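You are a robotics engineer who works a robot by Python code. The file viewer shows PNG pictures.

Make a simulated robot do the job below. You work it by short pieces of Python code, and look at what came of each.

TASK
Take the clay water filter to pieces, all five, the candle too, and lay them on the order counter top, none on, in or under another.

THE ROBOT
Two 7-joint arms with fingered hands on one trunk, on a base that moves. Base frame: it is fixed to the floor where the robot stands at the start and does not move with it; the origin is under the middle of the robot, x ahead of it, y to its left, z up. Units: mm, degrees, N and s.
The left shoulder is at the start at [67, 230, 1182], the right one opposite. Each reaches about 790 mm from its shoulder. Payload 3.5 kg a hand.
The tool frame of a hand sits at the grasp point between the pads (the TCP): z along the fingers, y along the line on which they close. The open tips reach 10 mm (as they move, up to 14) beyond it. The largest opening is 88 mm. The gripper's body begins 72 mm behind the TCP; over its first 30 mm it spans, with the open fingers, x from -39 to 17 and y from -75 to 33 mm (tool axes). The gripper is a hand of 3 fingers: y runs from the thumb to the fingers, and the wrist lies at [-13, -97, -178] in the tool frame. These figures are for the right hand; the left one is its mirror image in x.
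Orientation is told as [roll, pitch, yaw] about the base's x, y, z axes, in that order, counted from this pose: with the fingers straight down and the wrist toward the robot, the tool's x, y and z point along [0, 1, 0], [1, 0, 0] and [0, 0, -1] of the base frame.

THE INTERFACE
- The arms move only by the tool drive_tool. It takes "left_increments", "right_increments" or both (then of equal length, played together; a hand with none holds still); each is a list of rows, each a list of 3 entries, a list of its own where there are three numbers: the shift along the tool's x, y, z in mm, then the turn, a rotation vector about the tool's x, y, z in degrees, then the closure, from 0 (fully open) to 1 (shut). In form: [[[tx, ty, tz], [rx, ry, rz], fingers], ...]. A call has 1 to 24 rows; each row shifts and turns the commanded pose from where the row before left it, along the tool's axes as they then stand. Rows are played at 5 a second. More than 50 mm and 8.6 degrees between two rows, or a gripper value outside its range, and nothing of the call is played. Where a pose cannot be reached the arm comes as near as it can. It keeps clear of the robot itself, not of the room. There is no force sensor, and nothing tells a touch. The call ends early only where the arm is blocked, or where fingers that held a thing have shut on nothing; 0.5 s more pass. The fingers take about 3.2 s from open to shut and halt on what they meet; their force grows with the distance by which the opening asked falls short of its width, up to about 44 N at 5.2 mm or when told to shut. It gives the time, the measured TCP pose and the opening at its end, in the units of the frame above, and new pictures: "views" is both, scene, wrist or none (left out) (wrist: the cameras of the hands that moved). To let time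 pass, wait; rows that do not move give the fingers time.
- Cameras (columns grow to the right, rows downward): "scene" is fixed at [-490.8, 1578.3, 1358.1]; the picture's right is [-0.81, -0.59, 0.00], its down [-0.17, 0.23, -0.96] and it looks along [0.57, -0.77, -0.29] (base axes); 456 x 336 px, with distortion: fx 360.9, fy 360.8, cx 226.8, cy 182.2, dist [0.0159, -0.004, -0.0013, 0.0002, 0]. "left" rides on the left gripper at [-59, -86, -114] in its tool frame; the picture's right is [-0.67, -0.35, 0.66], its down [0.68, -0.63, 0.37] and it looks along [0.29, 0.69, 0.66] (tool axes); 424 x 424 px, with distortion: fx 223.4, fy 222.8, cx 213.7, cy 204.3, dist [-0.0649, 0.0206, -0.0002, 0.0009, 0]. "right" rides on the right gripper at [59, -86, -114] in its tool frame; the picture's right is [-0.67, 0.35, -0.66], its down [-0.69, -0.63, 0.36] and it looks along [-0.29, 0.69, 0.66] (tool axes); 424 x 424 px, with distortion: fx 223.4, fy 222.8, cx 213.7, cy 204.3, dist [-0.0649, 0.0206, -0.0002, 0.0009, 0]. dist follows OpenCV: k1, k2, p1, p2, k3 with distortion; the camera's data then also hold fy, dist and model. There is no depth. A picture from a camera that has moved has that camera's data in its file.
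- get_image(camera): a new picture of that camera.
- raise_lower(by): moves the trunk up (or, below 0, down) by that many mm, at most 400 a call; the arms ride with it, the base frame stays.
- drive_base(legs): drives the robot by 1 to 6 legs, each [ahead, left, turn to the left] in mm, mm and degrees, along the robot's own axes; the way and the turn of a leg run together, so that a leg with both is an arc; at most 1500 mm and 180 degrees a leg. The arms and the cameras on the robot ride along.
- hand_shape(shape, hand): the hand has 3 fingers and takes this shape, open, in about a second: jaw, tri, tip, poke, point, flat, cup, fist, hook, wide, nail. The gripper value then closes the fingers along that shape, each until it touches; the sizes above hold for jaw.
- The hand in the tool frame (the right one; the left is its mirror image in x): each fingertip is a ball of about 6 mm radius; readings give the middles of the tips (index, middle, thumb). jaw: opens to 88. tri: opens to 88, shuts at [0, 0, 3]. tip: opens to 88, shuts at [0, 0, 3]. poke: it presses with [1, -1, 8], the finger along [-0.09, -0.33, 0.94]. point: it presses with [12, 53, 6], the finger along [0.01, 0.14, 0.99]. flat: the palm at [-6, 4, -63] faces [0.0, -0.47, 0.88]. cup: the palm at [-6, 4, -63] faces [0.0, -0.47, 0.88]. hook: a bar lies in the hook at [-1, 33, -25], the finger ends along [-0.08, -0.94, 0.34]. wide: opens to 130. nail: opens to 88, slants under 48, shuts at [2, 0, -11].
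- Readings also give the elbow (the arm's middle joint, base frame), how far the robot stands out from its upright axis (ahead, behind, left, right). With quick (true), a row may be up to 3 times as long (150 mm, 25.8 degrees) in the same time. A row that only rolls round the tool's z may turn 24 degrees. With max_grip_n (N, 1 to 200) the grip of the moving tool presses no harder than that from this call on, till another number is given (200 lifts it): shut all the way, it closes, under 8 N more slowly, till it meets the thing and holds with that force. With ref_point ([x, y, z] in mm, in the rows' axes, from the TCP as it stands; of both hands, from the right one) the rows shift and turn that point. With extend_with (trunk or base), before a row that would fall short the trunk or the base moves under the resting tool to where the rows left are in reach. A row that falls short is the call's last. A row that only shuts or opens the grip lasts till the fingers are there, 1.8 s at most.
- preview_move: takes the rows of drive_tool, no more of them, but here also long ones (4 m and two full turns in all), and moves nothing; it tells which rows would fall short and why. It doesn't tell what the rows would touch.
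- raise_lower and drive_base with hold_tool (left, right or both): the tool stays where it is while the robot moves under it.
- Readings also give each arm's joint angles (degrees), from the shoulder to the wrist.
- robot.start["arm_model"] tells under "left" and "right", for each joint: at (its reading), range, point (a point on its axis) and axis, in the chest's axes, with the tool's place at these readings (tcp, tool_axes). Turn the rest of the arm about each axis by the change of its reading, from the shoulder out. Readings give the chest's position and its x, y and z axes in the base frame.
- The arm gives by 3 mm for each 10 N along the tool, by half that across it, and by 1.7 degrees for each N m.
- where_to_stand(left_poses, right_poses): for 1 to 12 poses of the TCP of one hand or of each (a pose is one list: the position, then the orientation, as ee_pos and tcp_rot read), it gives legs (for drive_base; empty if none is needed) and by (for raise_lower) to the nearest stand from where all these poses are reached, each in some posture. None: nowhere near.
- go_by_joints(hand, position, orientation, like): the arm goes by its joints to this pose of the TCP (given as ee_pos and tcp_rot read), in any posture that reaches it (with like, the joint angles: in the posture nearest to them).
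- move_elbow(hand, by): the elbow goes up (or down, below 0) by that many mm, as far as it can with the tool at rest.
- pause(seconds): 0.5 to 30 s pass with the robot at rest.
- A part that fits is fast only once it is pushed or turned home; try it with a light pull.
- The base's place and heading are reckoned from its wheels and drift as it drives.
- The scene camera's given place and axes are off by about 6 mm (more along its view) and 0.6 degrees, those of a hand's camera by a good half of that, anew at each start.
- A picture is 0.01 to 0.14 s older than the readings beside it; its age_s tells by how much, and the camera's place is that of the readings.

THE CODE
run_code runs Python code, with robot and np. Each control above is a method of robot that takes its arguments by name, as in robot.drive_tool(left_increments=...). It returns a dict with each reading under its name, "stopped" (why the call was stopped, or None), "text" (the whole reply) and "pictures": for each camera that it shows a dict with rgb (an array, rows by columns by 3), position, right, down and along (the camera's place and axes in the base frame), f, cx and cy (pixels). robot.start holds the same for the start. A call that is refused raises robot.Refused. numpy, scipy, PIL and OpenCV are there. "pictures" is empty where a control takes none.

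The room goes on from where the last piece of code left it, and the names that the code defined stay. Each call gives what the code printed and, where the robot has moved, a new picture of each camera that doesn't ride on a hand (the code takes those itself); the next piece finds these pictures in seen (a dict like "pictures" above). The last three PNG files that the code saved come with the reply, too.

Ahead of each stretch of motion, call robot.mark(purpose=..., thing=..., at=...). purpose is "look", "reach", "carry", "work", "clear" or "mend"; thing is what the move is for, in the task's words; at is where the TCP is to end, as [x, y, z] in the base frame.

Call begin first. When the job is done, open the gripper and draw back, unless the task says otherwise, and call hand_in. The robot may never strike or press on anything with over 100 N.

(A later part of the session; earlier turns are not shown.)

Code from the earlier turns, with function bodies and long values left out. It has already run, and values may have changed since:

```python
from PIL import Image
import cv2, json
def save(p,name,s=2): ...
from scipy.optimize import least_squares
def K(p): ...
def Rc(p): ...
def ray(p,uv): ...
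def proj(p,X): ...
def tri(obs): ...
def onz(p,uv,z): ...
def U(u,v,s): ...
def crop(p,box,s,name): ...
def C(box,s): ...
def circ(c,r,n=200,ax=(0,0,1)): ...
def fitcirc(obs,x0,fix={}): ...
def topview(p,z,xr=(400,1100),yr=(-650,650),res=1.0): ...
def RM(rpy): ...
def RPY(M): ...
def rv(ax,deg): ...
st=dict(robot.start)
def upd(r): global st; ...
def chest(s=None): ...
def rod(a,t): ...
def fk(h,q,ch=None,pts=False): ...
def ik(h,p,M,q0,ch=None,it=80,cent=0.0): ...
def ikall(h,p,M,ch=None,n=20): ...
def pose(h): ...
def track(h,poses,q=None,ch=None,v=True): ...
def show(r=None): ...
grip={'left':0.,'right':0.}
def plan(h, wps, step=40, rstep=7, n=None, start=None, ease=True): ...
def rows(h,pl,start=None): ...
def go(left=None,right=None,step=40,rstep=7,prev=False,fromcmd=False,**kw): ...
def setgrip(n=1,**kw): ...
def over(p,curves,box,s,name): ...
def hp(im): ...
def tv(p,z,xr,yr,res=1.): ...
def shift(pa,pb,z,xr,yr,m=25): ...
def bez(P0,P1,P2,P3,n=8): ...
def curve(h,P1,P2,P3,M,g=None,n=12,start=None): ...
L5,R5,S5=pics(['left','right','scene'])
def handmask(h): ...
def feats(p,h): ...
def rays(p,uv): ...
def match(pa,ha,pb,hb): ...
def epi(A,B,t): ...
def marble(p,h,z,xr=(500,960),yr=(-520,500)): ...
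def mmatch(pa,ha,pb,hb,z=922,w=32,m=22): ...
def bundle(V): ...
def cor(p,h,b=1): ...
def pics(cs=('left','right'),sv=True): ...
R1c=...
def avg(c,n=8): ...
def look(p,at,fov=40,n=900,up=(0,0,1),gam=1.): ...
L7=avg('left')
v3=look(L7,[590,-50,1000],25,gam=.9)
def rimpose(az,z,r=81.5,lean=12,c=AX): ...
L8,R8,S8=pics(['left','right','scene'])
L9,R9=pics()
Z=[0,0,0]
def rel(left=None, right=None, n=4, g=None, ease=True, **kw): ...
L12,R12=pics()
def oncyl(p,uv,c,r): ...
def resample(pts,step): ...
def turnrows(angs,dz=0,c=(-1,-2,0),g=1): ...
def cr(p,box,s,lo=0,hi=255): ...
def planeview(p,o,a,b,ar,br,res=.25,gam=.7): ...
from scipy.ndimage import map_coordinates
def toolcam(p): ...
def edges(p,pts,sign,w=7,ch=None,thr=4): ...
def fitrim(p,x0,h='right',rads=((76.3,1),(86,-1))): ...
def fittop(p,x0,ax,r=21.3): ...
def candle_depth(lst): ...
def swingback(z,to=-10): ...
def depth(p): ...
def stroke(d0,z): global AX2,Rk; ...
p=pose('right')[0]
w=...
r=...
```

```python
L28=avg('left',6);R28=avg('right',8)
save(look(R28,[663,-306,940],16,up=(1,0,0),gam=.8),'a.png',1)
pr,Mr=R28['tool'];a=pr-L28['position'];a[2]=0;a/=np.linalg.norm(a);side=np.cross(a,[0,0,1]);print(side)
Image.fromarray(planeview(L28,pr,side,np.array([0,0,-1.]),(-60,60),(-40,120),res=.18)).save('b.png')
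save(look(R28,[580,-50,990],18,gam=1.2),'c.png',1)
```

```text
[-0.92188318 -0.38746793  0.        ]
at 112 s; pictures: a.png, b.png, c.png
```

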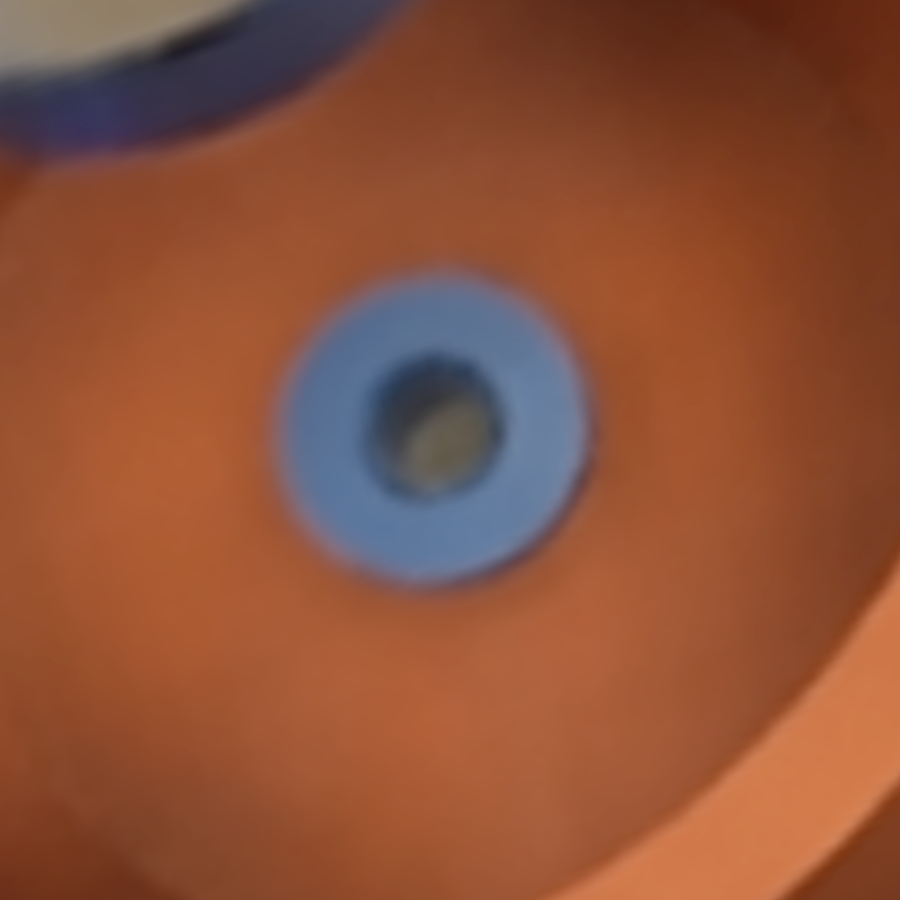

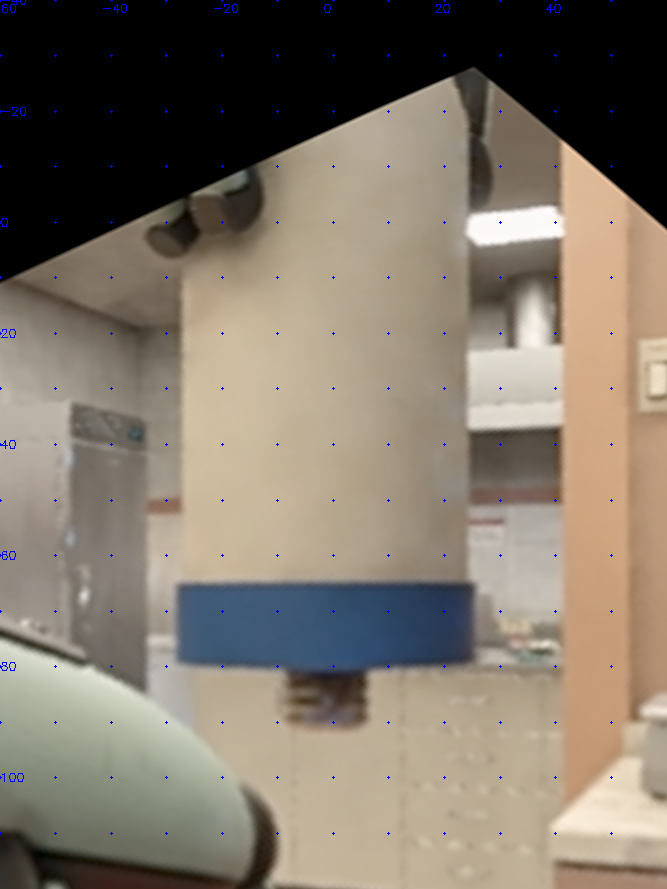

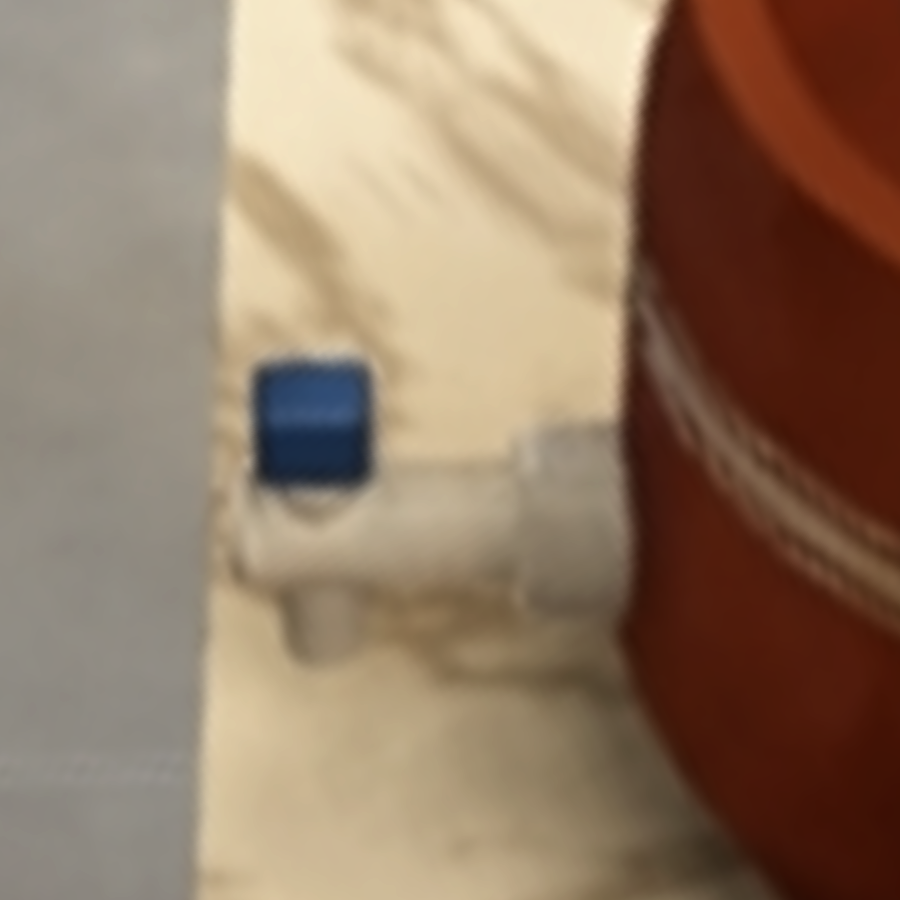

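```python
vR=look(R28,[580,-50,990],18);vL=look(L8,[580,-50,990],18)
print('lever top',tri([(vR,(313,390)),(vL,(584,300))]),'spout',tri([(vR,(326,640)),(vL,(570,505))]))
ex=np.array([1.,0,0]);ez=np.array([0,0,-1.])
Image.fromarray(np.vstack([np.hstack([planeview(p,[0,-55,0],ex,ez,(520,640),(-1030,-920),res=.2,gam=1.1) for p in ps]) for ps in((L7,L9),(R28,L12))])).save('a.png')
Image.fromarray(np.hstack([topview(R28,920,(480,1000),(-560,100)),topview(R1c,920,(480,1000),(-560,100))])).save('b.png')
def laypose(az,tilt):
    z=np.array([np.cos(np.radians(az))*np.cos(np.radians(tilt)),np.sin(np.radians(az))*np.cos(np.radians(tilt)),-np.sin(np.radians(tilt))])
    y=np.array([np.sin(np.radians(az)),-np.cos(np.radians(az)),0]);return np.array([np.cross(y,z),y,z]).T
def chestat(dz,dx=0,dy=0):
    k=dz/-150;return (np.array([165+38*k+dx,-82+dy,1306+dz]),rv([0,1,0],1+6.8*k))
for dz in(0,-150):
  for az in(60,90,110):
    for tilt in(25,40):
        M=laypose(az,tilt);q=track('right',[([810,-400,1150],laypose(az,60))],ch=chestat(dz),v=False);print(dz,az,tilt,end=' ');track('right',[([825,-380,946],M)],q=q,ch=chestat(dz))
```

```text
lever top (array([ 557.8,  -57.7, 1012.2]), [0.0, 0.0]) spout (array([557.7, -56.5, 946.9]), [0.0, 0.0])
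0 60 25 right [ 825 -380  946] [ 65.   0. -30.] q [ 52.  48. -86.  50.  62.  24.  89.] err 0.0 marg 48 elb [ 432. -492. 1187.]
0 60 40 right [ 825 -380  946] [ 50.   0. -30.] q [ 44.  48. -58.  59.  69.  -9.  70.] err 0.0 marg 57 elb [ 412. -503. 1170.]
0 90 25 right [ 825 -380  946] [65.  0.  0.] q [ 45.  25.  12.  24. 113. -77.  -4.] err 53.1 marg 22 elb [ 444. -421. 1140.]
0 90 40 right [ 825 -380  946] [50.  0.  0.] q [ 51.  27.   6.  18. 103. -69. -10.] err 26.8 marg 16 elb [ 463. -419. 1167.]
0 110 25 right [ 825 -380  946] [65.  0. 20.] q [  52.   22.   76.   18.   49. -104.   -5.] err 109.1 marg 16 elb [ 454. -425. 1157.]
0 110 40 right [ 825 -380  946] [50.  0. 20.] q [ 55.  21.  69.  20.  45. -98. -12.] err 75.3 marg 18 elb [ 467. -415. 1170.]
-150 60 25 right [ 825 -380  946] [ 65.   0. -30.] q [ 39.  67. -40.  90.  54. -15. 101.] err 0.0 marg 54 elb [ 391. -572. 1057.]
-150 60 40 right [ 825 -380  946] [ 50.   0. -30.] q [ 49.  70. -47.  92.  59. -32. 104.] err 0.0 marg 52 elb [ 409. -573. 1092.]
-150 90 25 right [ 825 -380  946] [65.  0.  0.] q [ 44.  43.  -6.  56. 125. -72.  23.] err 0.0 marg 39 elb [ 445. -497. 1001.]
-150 90 40 right [ 825 -380  946] [50.  0.  0.] q [ 46.  52. -18.  65. 117. -65.  28.] err 0.0 marg 47 elb [ 442. -522. 1029.]
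-150 110 25 right [ 825 -380  946] [65.  0. 20.] q [  69.   31.   63.   18.   72. -119.   14.] err 19.1 marg 16 elb [ 523. -436. 1069.]
-150 110 40 right [ 825 -380  946] [50.  0. 20.] q [  64.   40.   -3.   29.  121. -101.   10.] err 0.0 marg 27 elb [ 512. -456. 1067.]
at 112 s; pictures: a.png, b.png
```

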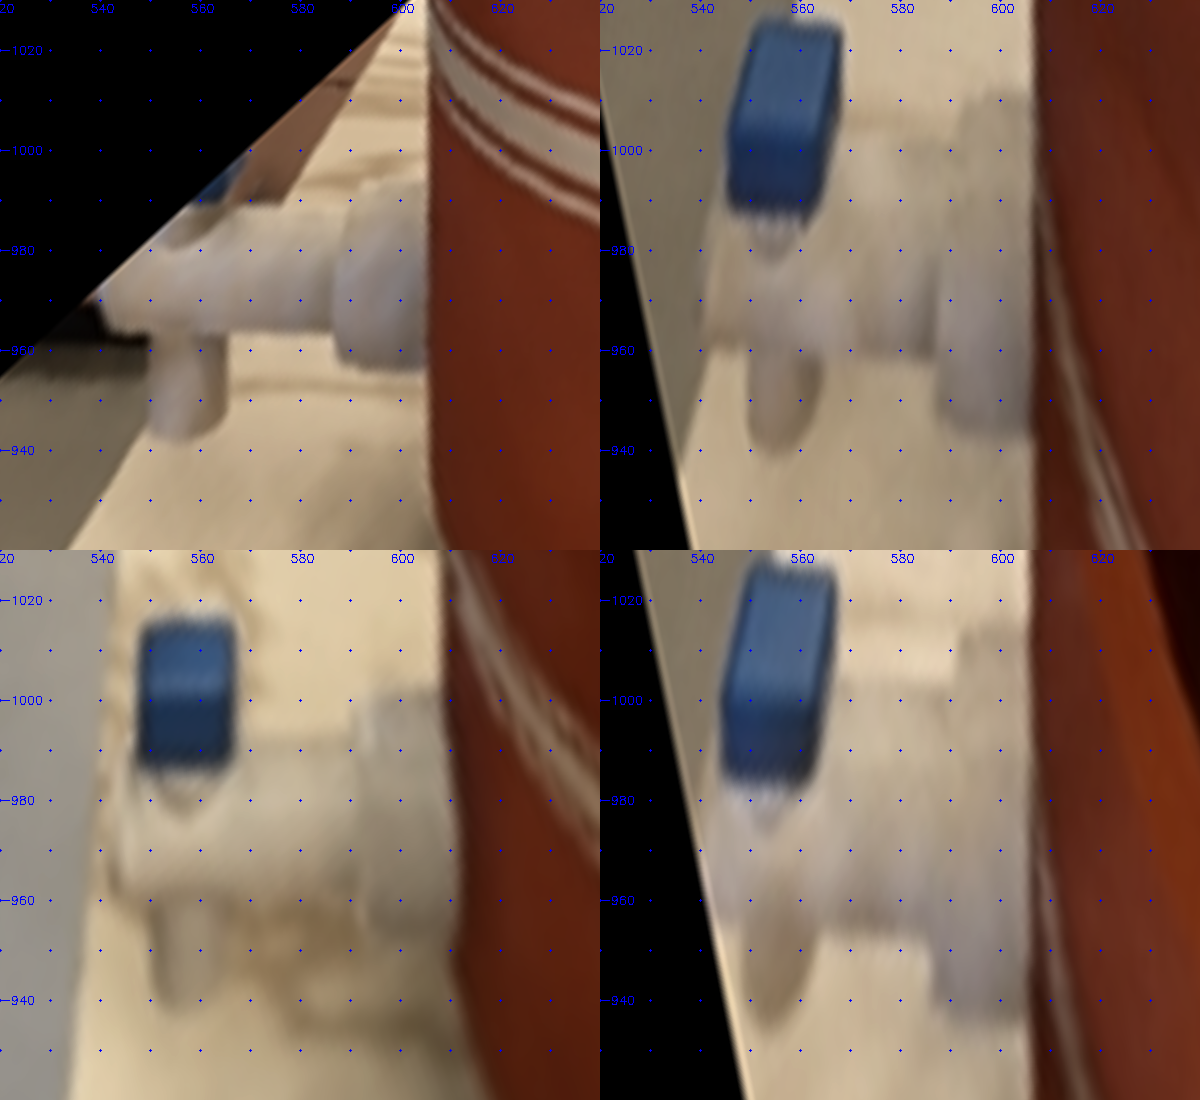

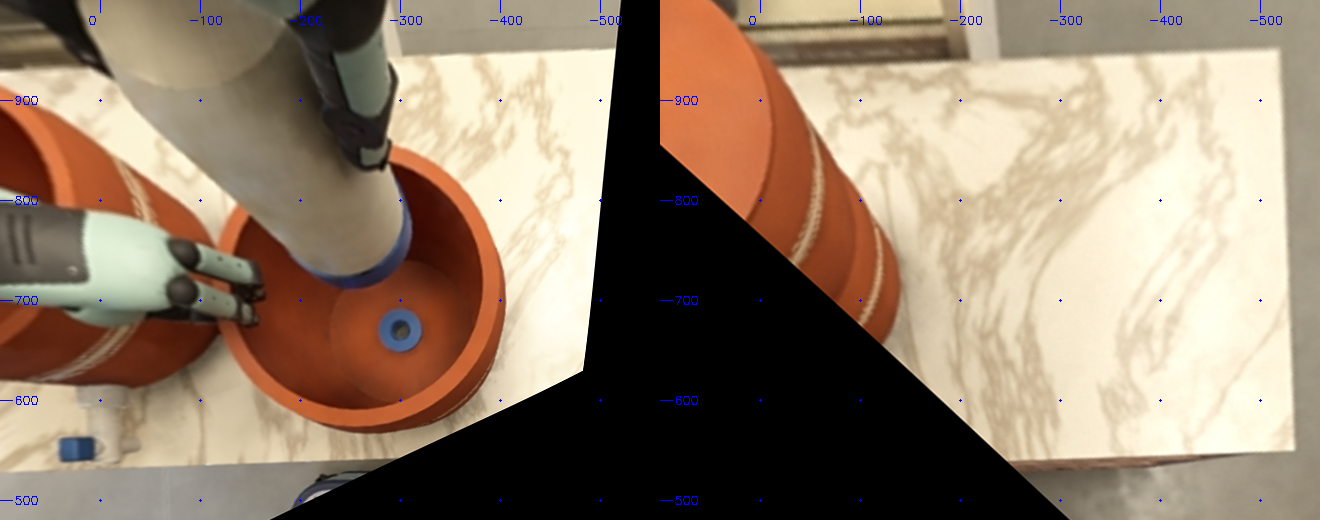

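```python
TAPD=np.array([np.cos(np.radians(1.7)),np.sin(np.radians(1.7)),0])
def tappose(phi,x=571):
    # phi: roll about the tap's axis, 0 = fingers on top, wrist below; positive = clockwise seen from the robot
    y=rv(TAPD,phi+1e-9)@np.array([0,0,1.]);return np.array([557,-56.5,977])+TAPD*(x-557),np.array([np.cross(y,TAPD),y,TAPD]).T
for z in (1000,1030,1060):print(z,[onz(S5,U(*a,3),z) for a in((833,412),(1020,437),(1097,408))])
for h in ('left','right'):
 for dz,dx in((0,0),(-150,0),(-150,-120),(-300,-120),(0,-120)):
    ch=chestat(dz,dx);s=[]
    ph0=135 if h=='left' else 225
    q=track(h,[([540,-56,1100],RM([0,0,-60 if h=='left' else 60]))],ch=ch,v=False);q0=track(h,[tappose(ph0)],q=q,ch=ch,v=False)
    for sg in(1,-1):
        q=q0.copy()
        for k in range(1,60):
            q1,e,m=ik(h,*tappose(ph0+sg*5*k),q,ch,cent=2)
            if e>1 or abs(q1-q).max()>40:break
            q=q1
        s.append((ph0+sg*5*(k-1),q.round().astype(int).tolist()))
    print(h,dz,dx,q0.round(),s)
```

```text
1000 [array([ 525.9, -308.7, 1000. ]), array([ 137.5, -269.3, 1000. ]), array([ 120.7, -659.3, 1000. ])]
1030 [array([ 440.7, -150.7, 1030. ]), array([  84.9, -114.6, 1030. ]), array([  69.5, -471.9, 1030. ])]
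1060 [array([ 355.6,    7.4, 1060. ]), array([  32.3,   40.2, 1060. ]), array([  18.2, -284.4, 1060. ])]
left 0 0 [  59.   32. -106.  118.    5.  -92.    5.] [(360, [41, 11, -108, 72, -4, -161, -170]), (-15, [9, 2, -60, 67, -86, -108, 170])]
left -150 0 [  -3.   -9.  -42.  143.    7.  -88. -104.] [(315, [38, 11, -80, 105, -21, -161, -170]), (-155, [6, -17, -54, 126, 75, 120, -30])]
left -150 -120 [ 78.  45. -84. 127.  30. -84. -13.] [(305, [119, -17, -145, 87, 136, -155, -66]), (-60, [19, -14, -38, 87, -83, -90, 171])]
left -300 -120 [101.  52. -67. 138.  65. -99. -11.] [(350, [157, -13, -146, 121, 132, -160, -92]), (-95, [43, -22, -37, 109, -50, -117, 171])]
left 0 -120 [ 54.  33. -88. 100.   1. -62. -16.] [(385, [68, 0, -146, 59, 36, -149, -170]), (0, [28, 1, -59, 46, -83, -99, 166])]
right 0 0 [  67.   22. -111.  113.   12.  -93.   12.] [(370, [13, -2, -64, 60, -86, -107, 166]), (-5, [47, 2, -117, 66, 7, -163, -170])]
right -150 0 [ 102.   25. -106.  138.   47. -115.   31.] [(420, [3, -16, -56, 96, -90, -97, 171]), (85, [127, -21, -123, 97, 158, -163, -28])]
right -150 -120 [ 85.  37. -88. 121.  31. -82. -10.] [(415, [24, -16, -41, 80, -83, -92, 171]), (50, [118, -21, -145, 80, 133, -157, -74])]
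right -300 -120 [105.  44. -70. 132.  64. -97. -12.] [(445, [47, -22, -41, 101, -51, -117, 169]), (-15, [158, -12, -146, 121, 114, -163, -117])]
right 0 -120 [ 61.  26. -93.  94.   3. -62. -12.] [(360, [31, -9, -55, 34, -90, -99, 171]), (75, [50, -22, -90, 19, 12, -124, -114])]
at 112 s; pictures: none, as the robot has not moved
```

```python
Mlay=laypose(82,27)
wr=curve('right',[720,-350,1232],[820,-392,1225],[845,-392,1175],Mlay)
pl0,Ml0=pose('left');Mw=rv([0,1,0],-20)@RM([0,0,-88])
wl=[(pl0+[0,2,42],Ml0,.6)]+curve('left',pl0+[0,4,75],[635,-150,1145],[620,-62,1145],Mw,.45,start=(pl0+[0,2,42],Ml0))
wl=[(w[0],w[1],.6-.15*i/12) for i,w in enumerate(wl)]
r=go(left=wl,right=wr,prev=True,step=30)
q=track('right',[w[:2] for w in wr[-1:]]);track('right',[([845,-392,1025],Mlay),([842,-410,946],Mlay)],q=q,ch=chestat(-150))
q=track('left',[w[:2] for w in wl[-1:]]);track('left',[wl[-1][:2]],q=q,ch=chestat(-150))
if r['text'].startswith('every'):
    robot.mark(purpose='clear',thing='upper pot of the clay water filter',at=[620,-62,1145])
    setgrip(left=.6);print(st['left_fingertips'],st['left_ee_pos'])
    robot.mark(purpose='carry',thing='candle',at=[842,-410,946])
    r=go(left=wl,right=wr,step=30);show()
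    L29,R29=pics()
```

```text
15 rows every row is in reach
left fingertips at the last pose, as now bent (base frame): [[617.0, -61.0, 1138.0], [631.0, -61.0, 1144.0], [621.0, -47.0, 1141.0]]
right fingertips at the last pose, as now bent (base frame): [[873.0, -391.0, 1178.0], [871.0, -398.0, 1165.0], [818.0, -386.0, 1174.0]]
right [ 845. -392. 1175.] [63.  0. -8.] q [ 53.  49. -22.  49. 126. -62.  28.] err 0.0 marg 38 elb [ 442. -503. 1222.]
right [ 845 -392 1025] [63.  0. -8.] q [ 47.  44.   2.  66. 109. -73.  43.] err 0.0 marg 55 elb [ 453. -500. 1015.]
right [ 842 -410  946] [63.  0. -8.] q [ 45.  35.  15.  56. 103. -79.  30.] err 0.0 marg 54 elb [ 453. -467.  981.]
left [ 620.  -62. 1145.] [ 20.  -1. -88.] q [ 69.  48. -59. 114.  92. -67.   3.] err 0.0 marg 30 elb [ 478.  305. 1278.]
left [ 620.  -62. 1145.] [ 20.  -1. -88.] q [ 95.  56. -52. 116. 116. -79.  14.] err 0.0 marg 28 elb [ 518.  304. 1226.]
[[-5.7, 23.0, 3.3], [8.7, 24.6, 3.6], [-0.4, -23.8, 1.7]] [649.5, -222.8, 1066.1]
t 117.9 stop None base [191.3, -79.2, 0.2] chest [166.1, -82.0, 1307.1] [-381.0, 74.0]
  left [620.0, -62.4, 1145.6] [20.1, -0.8, -88.2] gap 46.4 q [73.8, 50.2, -63.8, 115.3, 91.6, -62.5, 4.4] elb [479.7, 311.2, 1296.7]
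  right [844.1, -395.2, 1173.4] [62.9, 0.1, -7.8] gap 35.6 q [56.0, 55.3, -39.2, 50.3, 142.1, -54.6, 21.7] elb [437.9, -516.8, 1247.1]
at 118 s; pictures: scene, left.png, right.png
```

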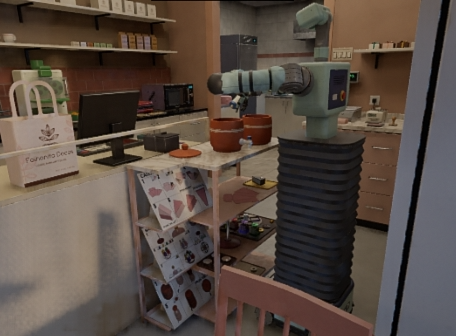

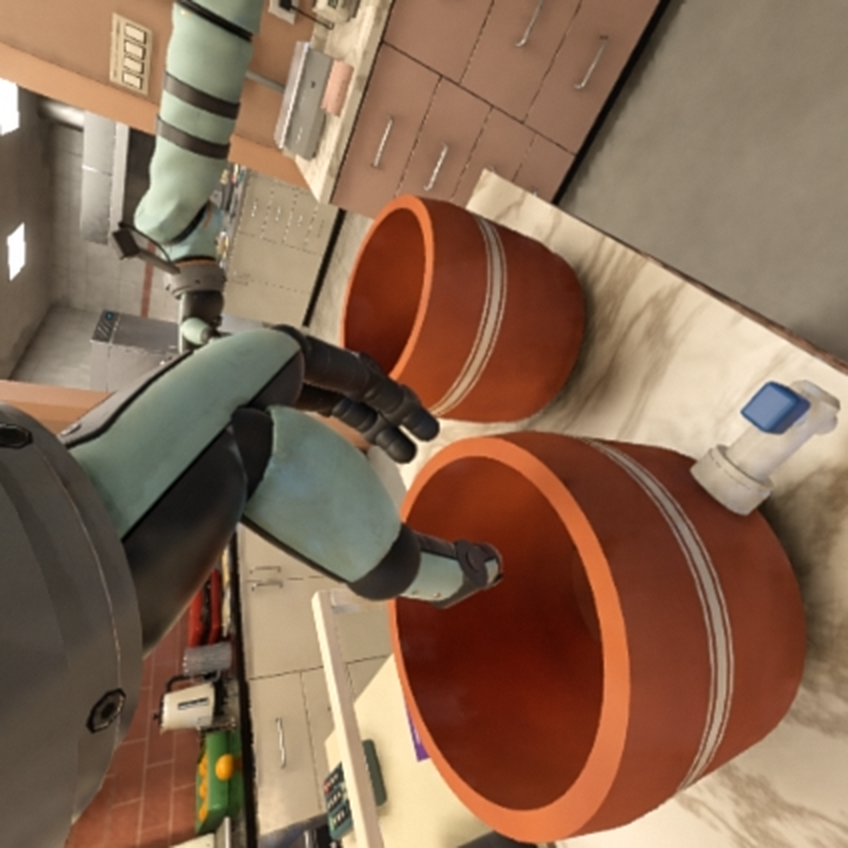

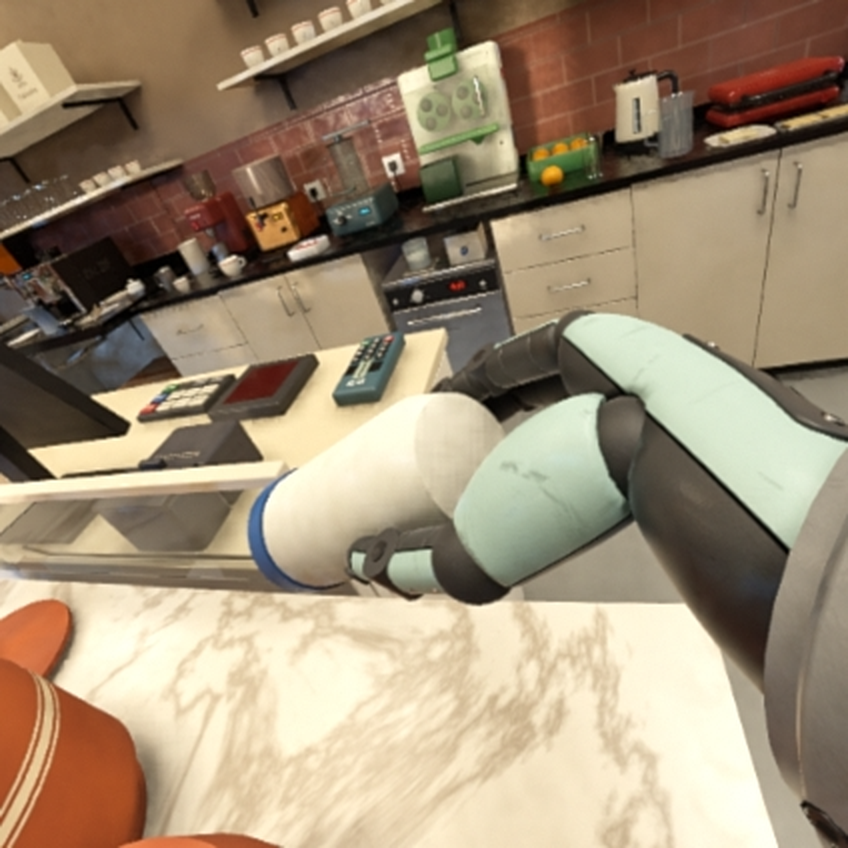

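```python
robot.mark(purpose='carry',thing='candle',at=[842,-410,946])
r=upd(robot.raise_lower(by=-150,hold_tool='left'));show();print(st['chest axes'],st['right_fingertips'])
L30=avg('left',6);R30=avg('right',4);save(L30,'left.png');save(R30,'right.png')
save(look(L30,[577,-56,977],20,gam=1.2),'a.png',1)
```

```text
t 120.8 stop None base [191.3, -79.2, 0.2] chest [200.9, -82.2, 1154.9] [-231.0, 224.0]
  left [619.5, -63.0, 1145.4] [20.1, -0.8, -88.2] gap 46.4 q [98.5, 57.6, -55.1, 116.6, 116.7, -76.0, 12.6] elb [508.1, 307.9, 1238.8]
  right [845.9, -394.4, 1025.2] [62.8, 0.0, -7.9] gap 35.6 q [47.9, 54.0, -12.8, 66.2, 120.2, -61.8, 38.0] elb [440.4, -530.1, 1043.4]
[[0.9908, 0.0025, -0.1355], [-0.0024, 1.0, 0.0009], [0.1355, -0.0006, 0.9908]] [[7.2, 26.4, 3.9], [-8.2, 26.6, 3.1], [1.2, -28.3, 3.3]]
at 121 s; pictures: scene, left.png, right.png, a.png
```

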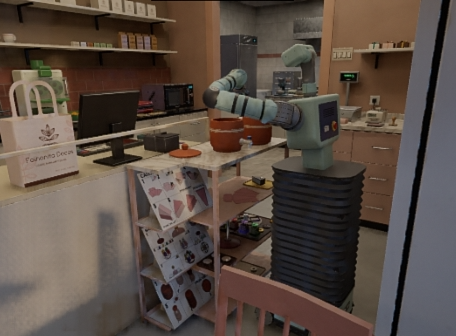

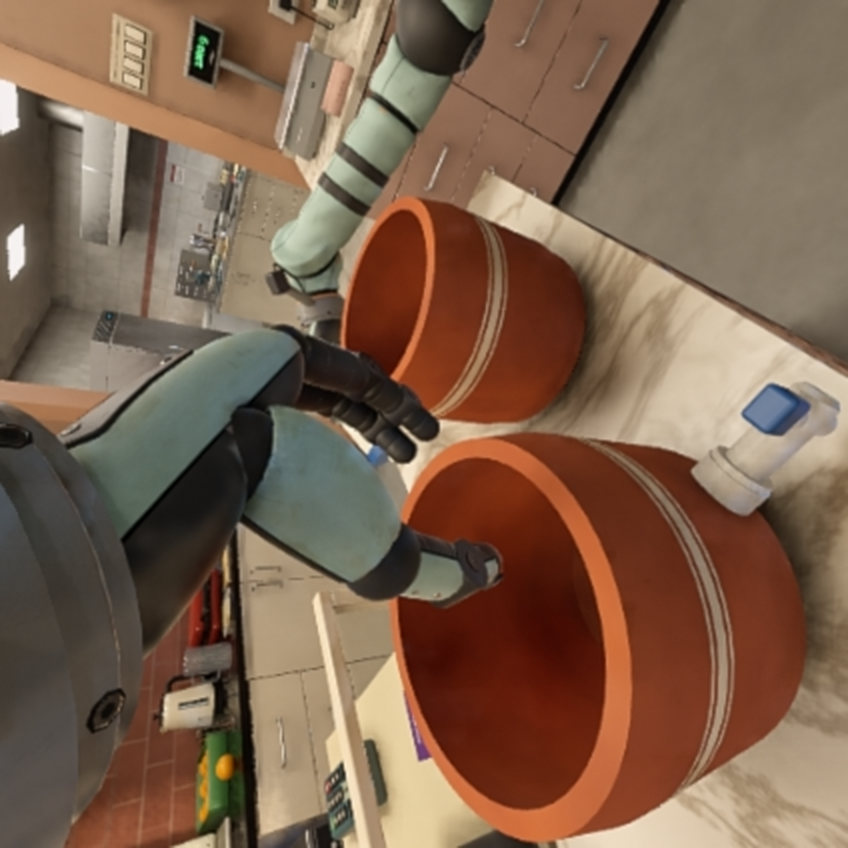

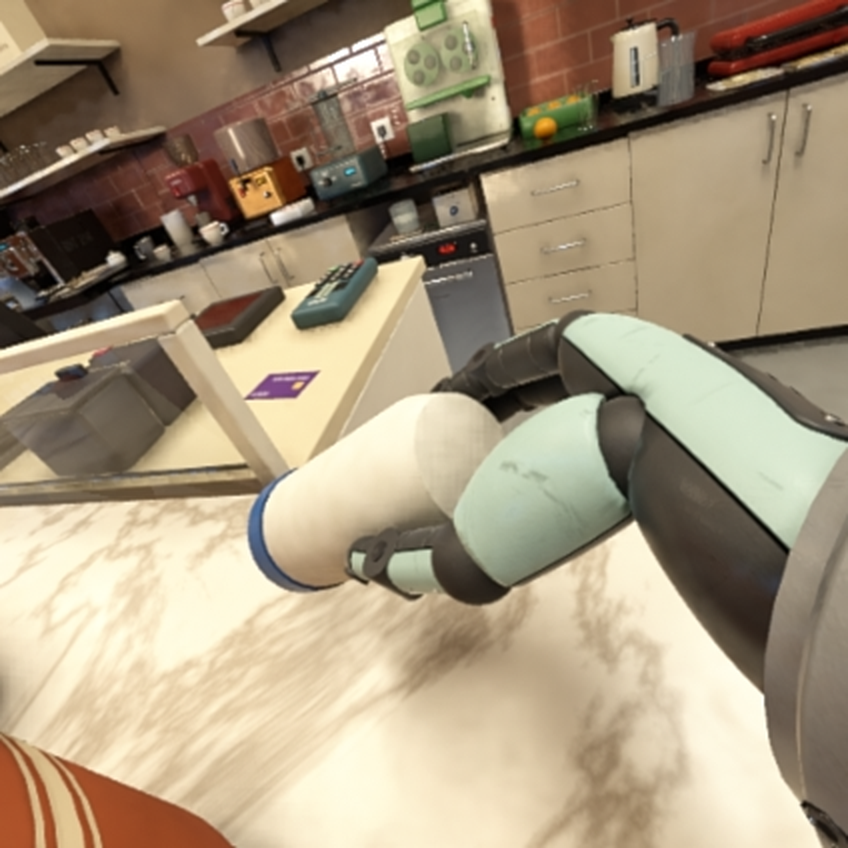

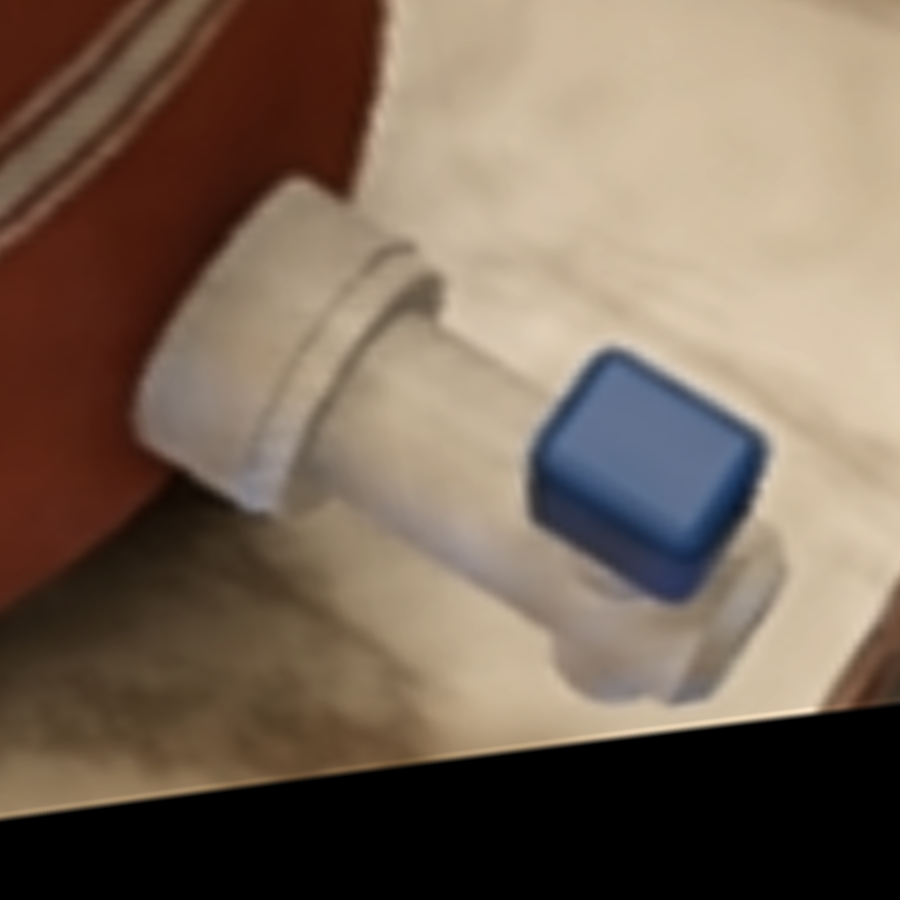

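```python
p,M=pose('right');u=M[:,2].copy();u[2]=0;u/=np.linalg.norm(u)
def lay(th):
    t=np.radians(th);t0=np.radians(27.2);hd=lambda t:76.5*np.cos(t)-26.3*np.sin(t)
    q=np.r_[843,-390,0]+u*(hd(t0)-hd(t));q[2]=921+76.5*np.sin(t)+26.3*np.cos(t)+1.4;return q
print([lay(t).round(1) for t in(27.2,18,9,3,0)])
go(right=[(lay(t),M) for t in(27.2,18,9,0)],prev=True)
r=go(right=[(lay(27.2)+[0,0,4],M)],step=18);show()
r=go(right=[(lay(t),M) for t in(27.2,18,9,4)],step=7,fromcmd=True,max_grip_n=15);show();print(st['right_fingertips'])
R31=avg('right',3);save(R31,'right.png');L31,S31=pics(['left','scene']);save(look(S31,[760,-300,1000],18,gam=.7),'scene.png',1)
```

```text
[array([ 843. , -390. ,  980.8]), array([ 841.8, -398.5,  971.1]), array([ 840.9, -405.3,  960.3]), array([ 840.4, -408.8,  952.7]), array([ 840.2, -410.3,  948.7])]
4 rows every row is in reach
right fingertips at the last pose, as now bent (base frame): [[867.0, -409.0, 951.0], [866.0, -416.0, 939.0], [812.0, -404.0, 947.0]]
t 122.0 stop None base [191.3, -79.2, 0.2] chest [201.1, -82.2, 1154.9] [-231.0, 224.0]
  left [619.1, -63.1, 1145.0] [19.9, -0.8, -88.2] gap 46.4 q [98.4, 57.6, -55.1, 116.5, 116.7, -75.9, 12.5] elb [509.7, 306.4, 1239.0]
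  right [842.3, -389.2, 984.1] [62.8, 0.0, -7.9] gap 35.6 q [44.6, 50.8, -12.0, 65.0, 119.3, -59.7, 32.9] elb [435.0, -517.5, 1025.1]
t 124.3 stop None base [191.3, -79.2, 0.2] chest [200.6, -82.2, 1154.9] [-231.0, 224.0]
  left [619.0, -63.0, 1144.8] [19.9, -0.8, -88.2] gap 46.4 q [98.4, 57.5, -55.2, 116.5, 116.6, -75.9, 12.5] elb [509.7, 306.4, 1239.0]
  right [840.5, -408.2, 952.5] [63.0, 0.0, -7.7] gap 41.6 q [43.6, 48.4, -9.7, 58.8, 122.2, -62.2, 25.7] elb [435.1, -515.9, 1012.9]
[[3.7, 27.9, 3.0], [-10.1, 28.3, 3.4], [-0.2, -29.2, 1.7]]
at 124 s; pictures: scene, right.png, left.png, scene.png
```

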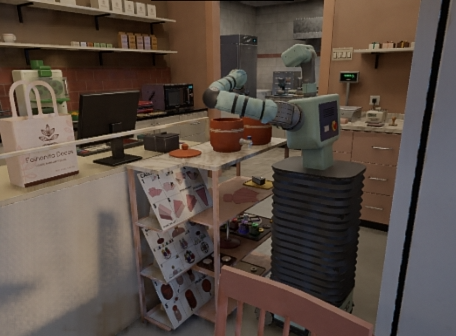

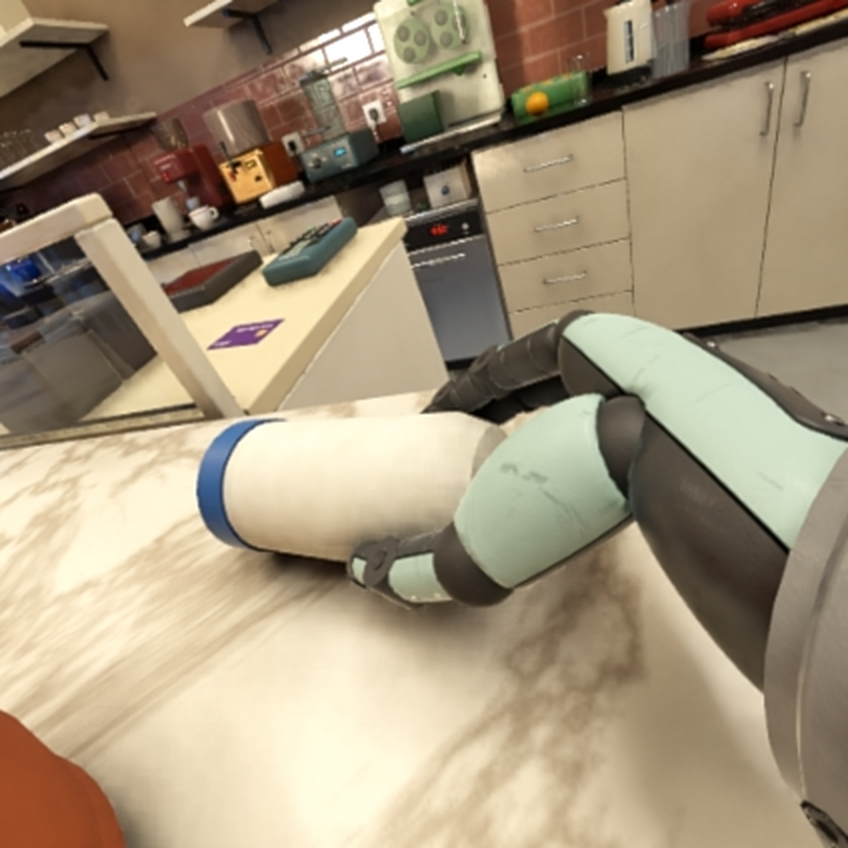

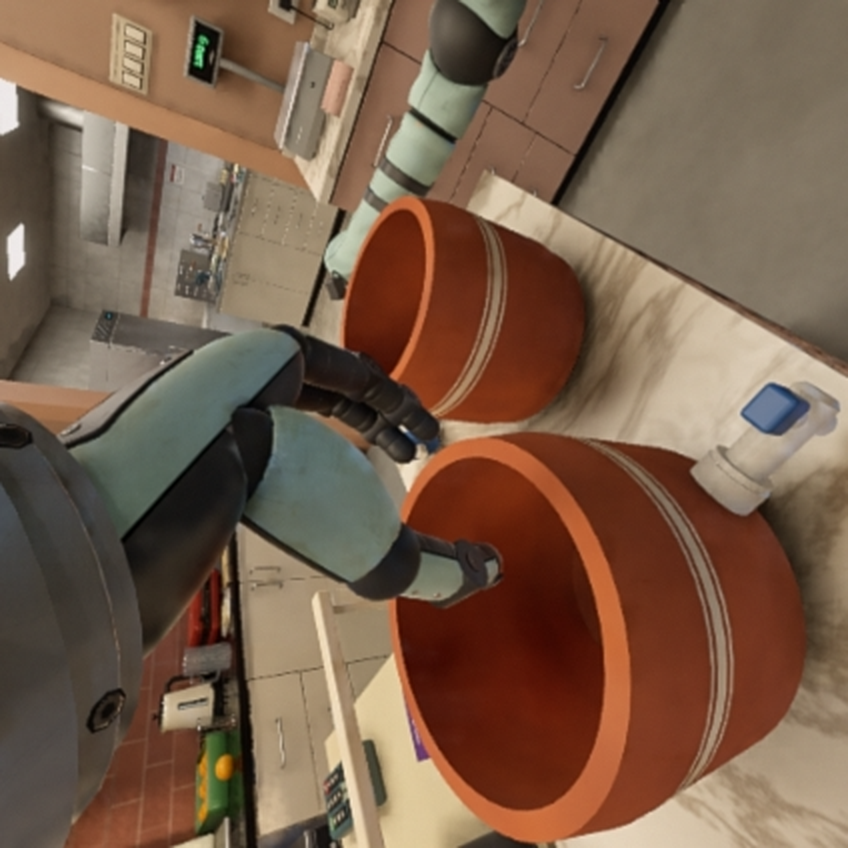

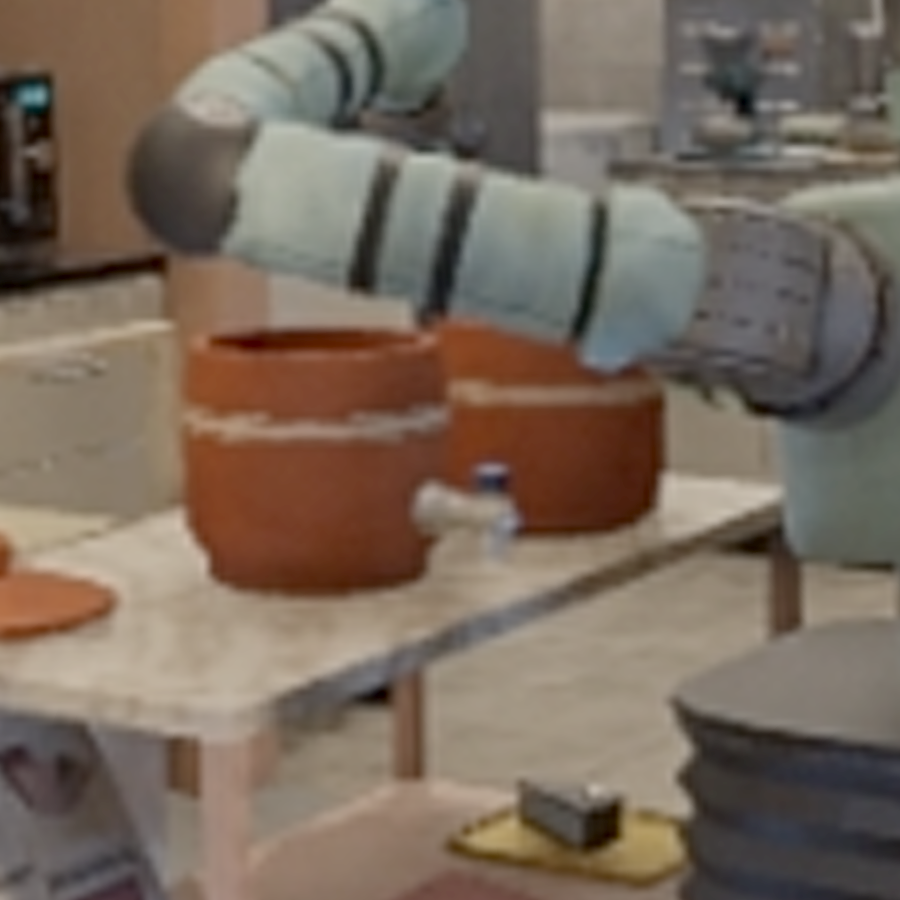

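```python
def candle_pts(p,x):
    # x: collar/body seam centre, azimuth, elevation of the axis (towards the stem)
    c=x[:3];a=np.array([np.cos(x[3])*np.cos(x[4]),np.sin(x[3])*np.cos(x[4]),np.sin(x[4])]);o=p['position']-c;e=o-a*(o@a);d=np.linalg.norm(e);e/=d;f=np.cross(a,e)
    al=np.arccos(25/d);arc=lambda s,r,A:c+a*s+r*(np.outer(np.cos(A),e)+np.outer(np.sin(A),f))
    ln=lambda sg,S:c+np.outer(S,a)+25*(np.cos(al)*e+sg*np.sin(al)*f);up=np.sign(f[2])
    return [arc(0,25.2,np.linspace(-1.2,1.2,30)),arc(14.5,26.3,np.linspace(-1.1,1.1,30)),ln(up,np.linspace(-60,-6,20)),ln(-up,np.linspace(-45,-8,16)),arc(-93.5,21.3,up*np.linspace(.9,1.9,10))]
def fitcandle(p,x0,top=True):
    x=np.array(x0,float);g=cv2.GaussianBlur(p['rgb'][...,0].astype('f4'),(0,0),.7)
    for w in(8,5,3,2):
        E=[]
        for c in candle_pts(p,x)[:5 if top else 4]:
            q=proj(p,c);t=np.gradient(q,axis=0);t/=np.linalg.norm(t,axis=1)[:,None];n=np.c_[t[:,1],-t[:,0]];s=np.arange(-w,w+.01,.1)
            uv=q[:,None]+s[None,:,None]*n[:,None];v=map_coordinates(g,[uv[...,1],uv[...,0]],order=3,mode='nearest');k=abs(np.gradient(v,axis=1)).argmax(1);E.append((q+s[k,None]*n,n))
        f=lambda x:np.concatenate([((proj(p,c)-e)*n).sum(1) for c,(e,n) in zip(candle_pts(p,x),E)])
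        s=least_squares(f,x,loss='cauchy',f_scale=.7,x_scale=[1,1,1,.01,.01]);x=s.x
    print('candle',x[:3].round(1),np.degrees(x[3:]).round(1),np.median(abs(s.fun)).round(2));return x
xc=fitcandle(R31,[850,-344,948,np.radians(82),-.05])
over(R31,candle_pts(R31,xc),(80,180,280,320),5,'a.png')
```

```text
candle [ 847.1 -349.4  948.3] [81.5 -3.6] 0.1
at 124 s; pictures: a.png
```

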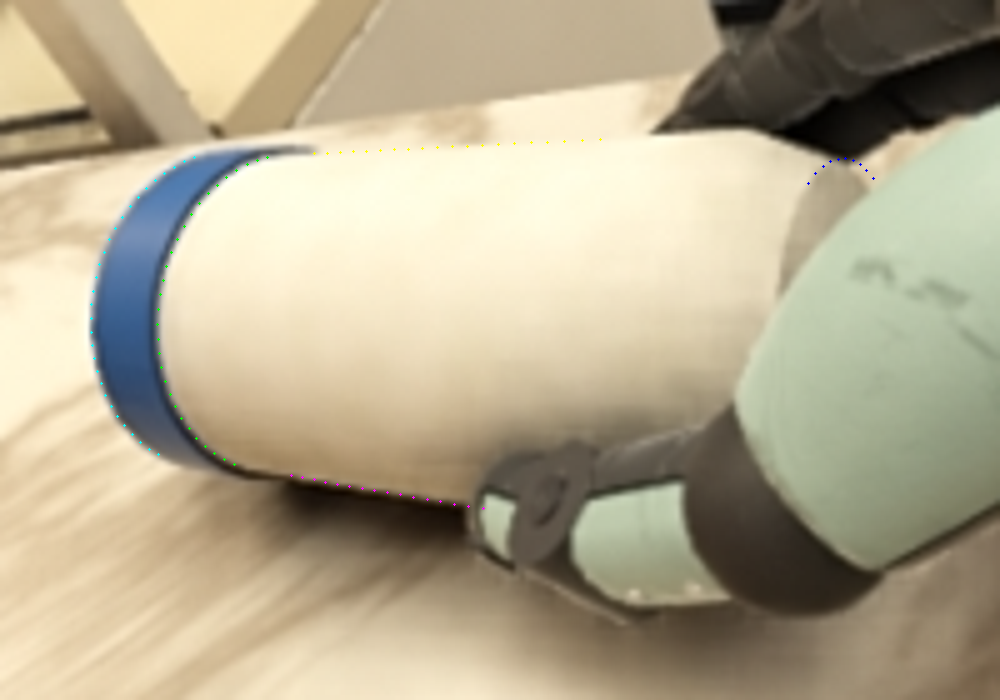

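```python
r=rel(right=np.r_[-u[:2]*1.5,-5.8],n=3);show()
xc=fitcandle(avg('right',3),xc+[0,0,0,0,.06])
if xc[4]>-.015:
    robot.mark(purpose='clear',thing='candle',at=[835,-425,1010])
    r=upd(robot.drive_tool(right_increments=[[Z,Z,g] for g in(.5,.46,.42,.38,.34,.3,.24,.18)]));grip['right']=.18;show();print(st['right_fingertips'])
    R32=avg('right',3);xc=fitcandle(R32,xc)
    upd(robot.pause(seconds=1));R32=avg('right',3);xc=fitcandle(R32,xc);save(R32,'right.png')
```

```text
t 125.1 stop None base [191.3, -79.2, 0.2] chest [200.5, -82.2, 1154.9] [-231.0, 224.0]
  left [618.9, -63.1, 1144.8] [19.9, -0.8, -88.2] gap 46.4 q [98.4, 57.5, -55.2, 116.5, 116.6, -75.9, 12.4] elb [509.7, 306.4, 1239.0]
  right [839.9, -409.1, 946.7] [63.1, -0.1, -7.8] gap 41.6 q [43.4, 48.0, -9.4, 58.1, 122.4, -62.3, 24.7] elb [433.2, -512.3, 1013.5]
candle [ 847.2 -348.3  948.7] [81.5  0.2] 0.14
t 127.6 stop None base [191.3, -79.2, 0.2] chest [200.8, -82.1, 1154.9] [-231.0, 224.0]
  left [619.1, -62.9, 1144.7] [19.9, -0.8, -88.2] gap 46.4 q [98.4, 57.5, -55.2, 116.5, 116.6, -75.9, 12.5] elb [509.7, 306.4, 1239.0]
  right [839.3, -409.7, 946.6] [62.8, 0.0, -7.8] gap 71.9 q [43.4, 48.0, -9.5, 58.2, 122.2, -62.3, 24.7] elb [433.2, -512.3, 1013.5]
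[[5.2, 41.8, 3.2], [-10.1, 42.4, 4.4], [-0.2, -41.4, 1.8]]
candle [ 848.8 -349.9  946.5] [81.6  0. ] 0.12
candle [ 846.6 -353.6  948.4] [81.6 -1.8] 0.14
at 129 s; pictures: scene, right.png
```

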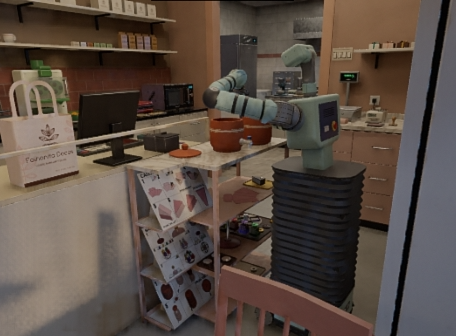

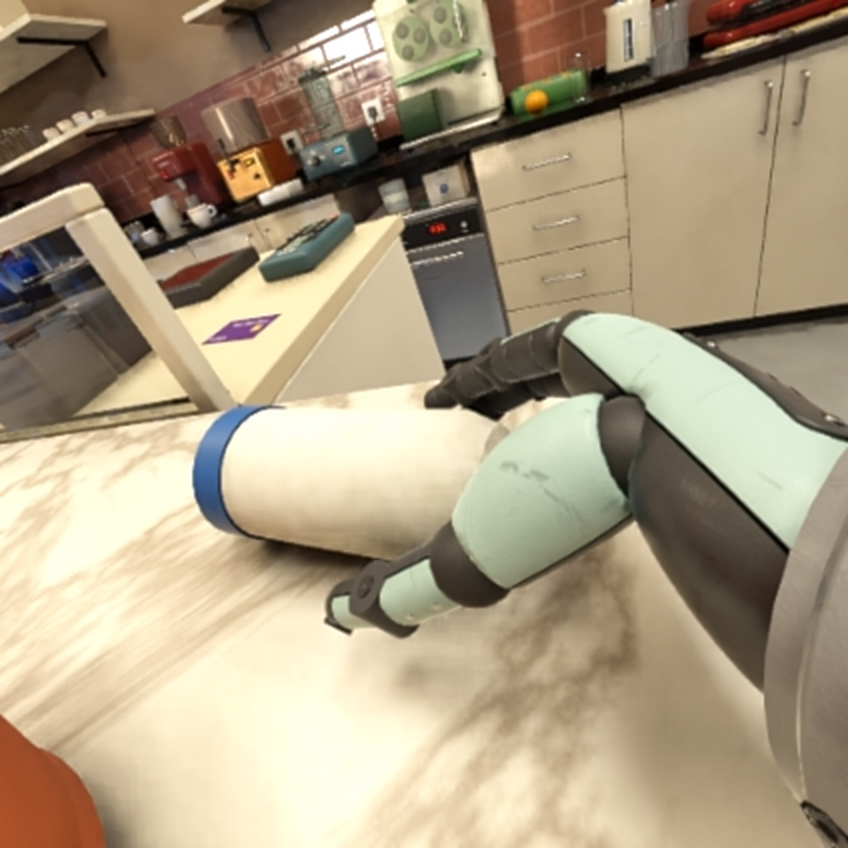

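```python
import time
time.sleep(1.5)
R33=avg('right',3)
x0=[848,-349,947.5,np.radians(81.5),.005]
fitcandle(R32,x0,False);fitcandle(R33,x0,False)
a,b=[p['rgb'][195:280,90:150,0].astype('f4') for p in(R32,R33)];print(cv2.phaseCorrelate(a,b),abs(a-b).mean())
ril=[U(*a,2) for a in [(480,456),(530,481),(575,545),(600,620),(601,710),(575,795),(540,814),(490,795),(440,735),(405,660),(396,610),(420,490),(445,466)]]
rol=[U(*a,2) for a in [(480,436),(540,457),(590,525),(622,610),(628,710),(600,805),(545,842),(480,810),(430,740),(395,660)]]
print(fitcirc([(L30,ril)],[701,-52,1088,73],{2:1088})[0],fitcirc([(L30,rol)],[701,-52,1088,83],{2:1088})[0])
v30=look(L30,[577,-56,977],20,gam=1.2)
print('lever',tri([(vR,(313,390)),(vL,(584,300)),(v30,(650,452))]))
def tapmodel(o,d):
    return [circ(o+d*s,r,50,d) for s,r in((-14,10.5),(0,10.5),(33,10.5),(33,16),(37,16),(37,17.5),(53,17.5))]
o=np.array([557,-56.5,977]);over(v30,tapmodel(o,TAPD),(0,0,900,900),1,'a.png');over(vR,tapmodel(o,TAPD),(0,0,900,900),1,'b.png');over(v3,tapmodel(o,TAPD),(0,0,900,900),1,'c.png')
```

```text
candle [ 847.  -352.8  948.1] [81.6 -1.2] 0.11
candle [ 848.3 -350.6  946.9] [81.7  0.1] 0.12
((-0.03773818883293245, 0.007767209209333714), 0.9955579142217282) 10.120392
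[ 701.8  -51.8 1088.1   79.4] [ 701.2  -52.8 1087.8   89.1]
lever (array([ 556.5,  -57. , 1010.9]), [1.3, 1.7, 2.6])
at 129 s; pictures: a.png, b.png, c.png
```

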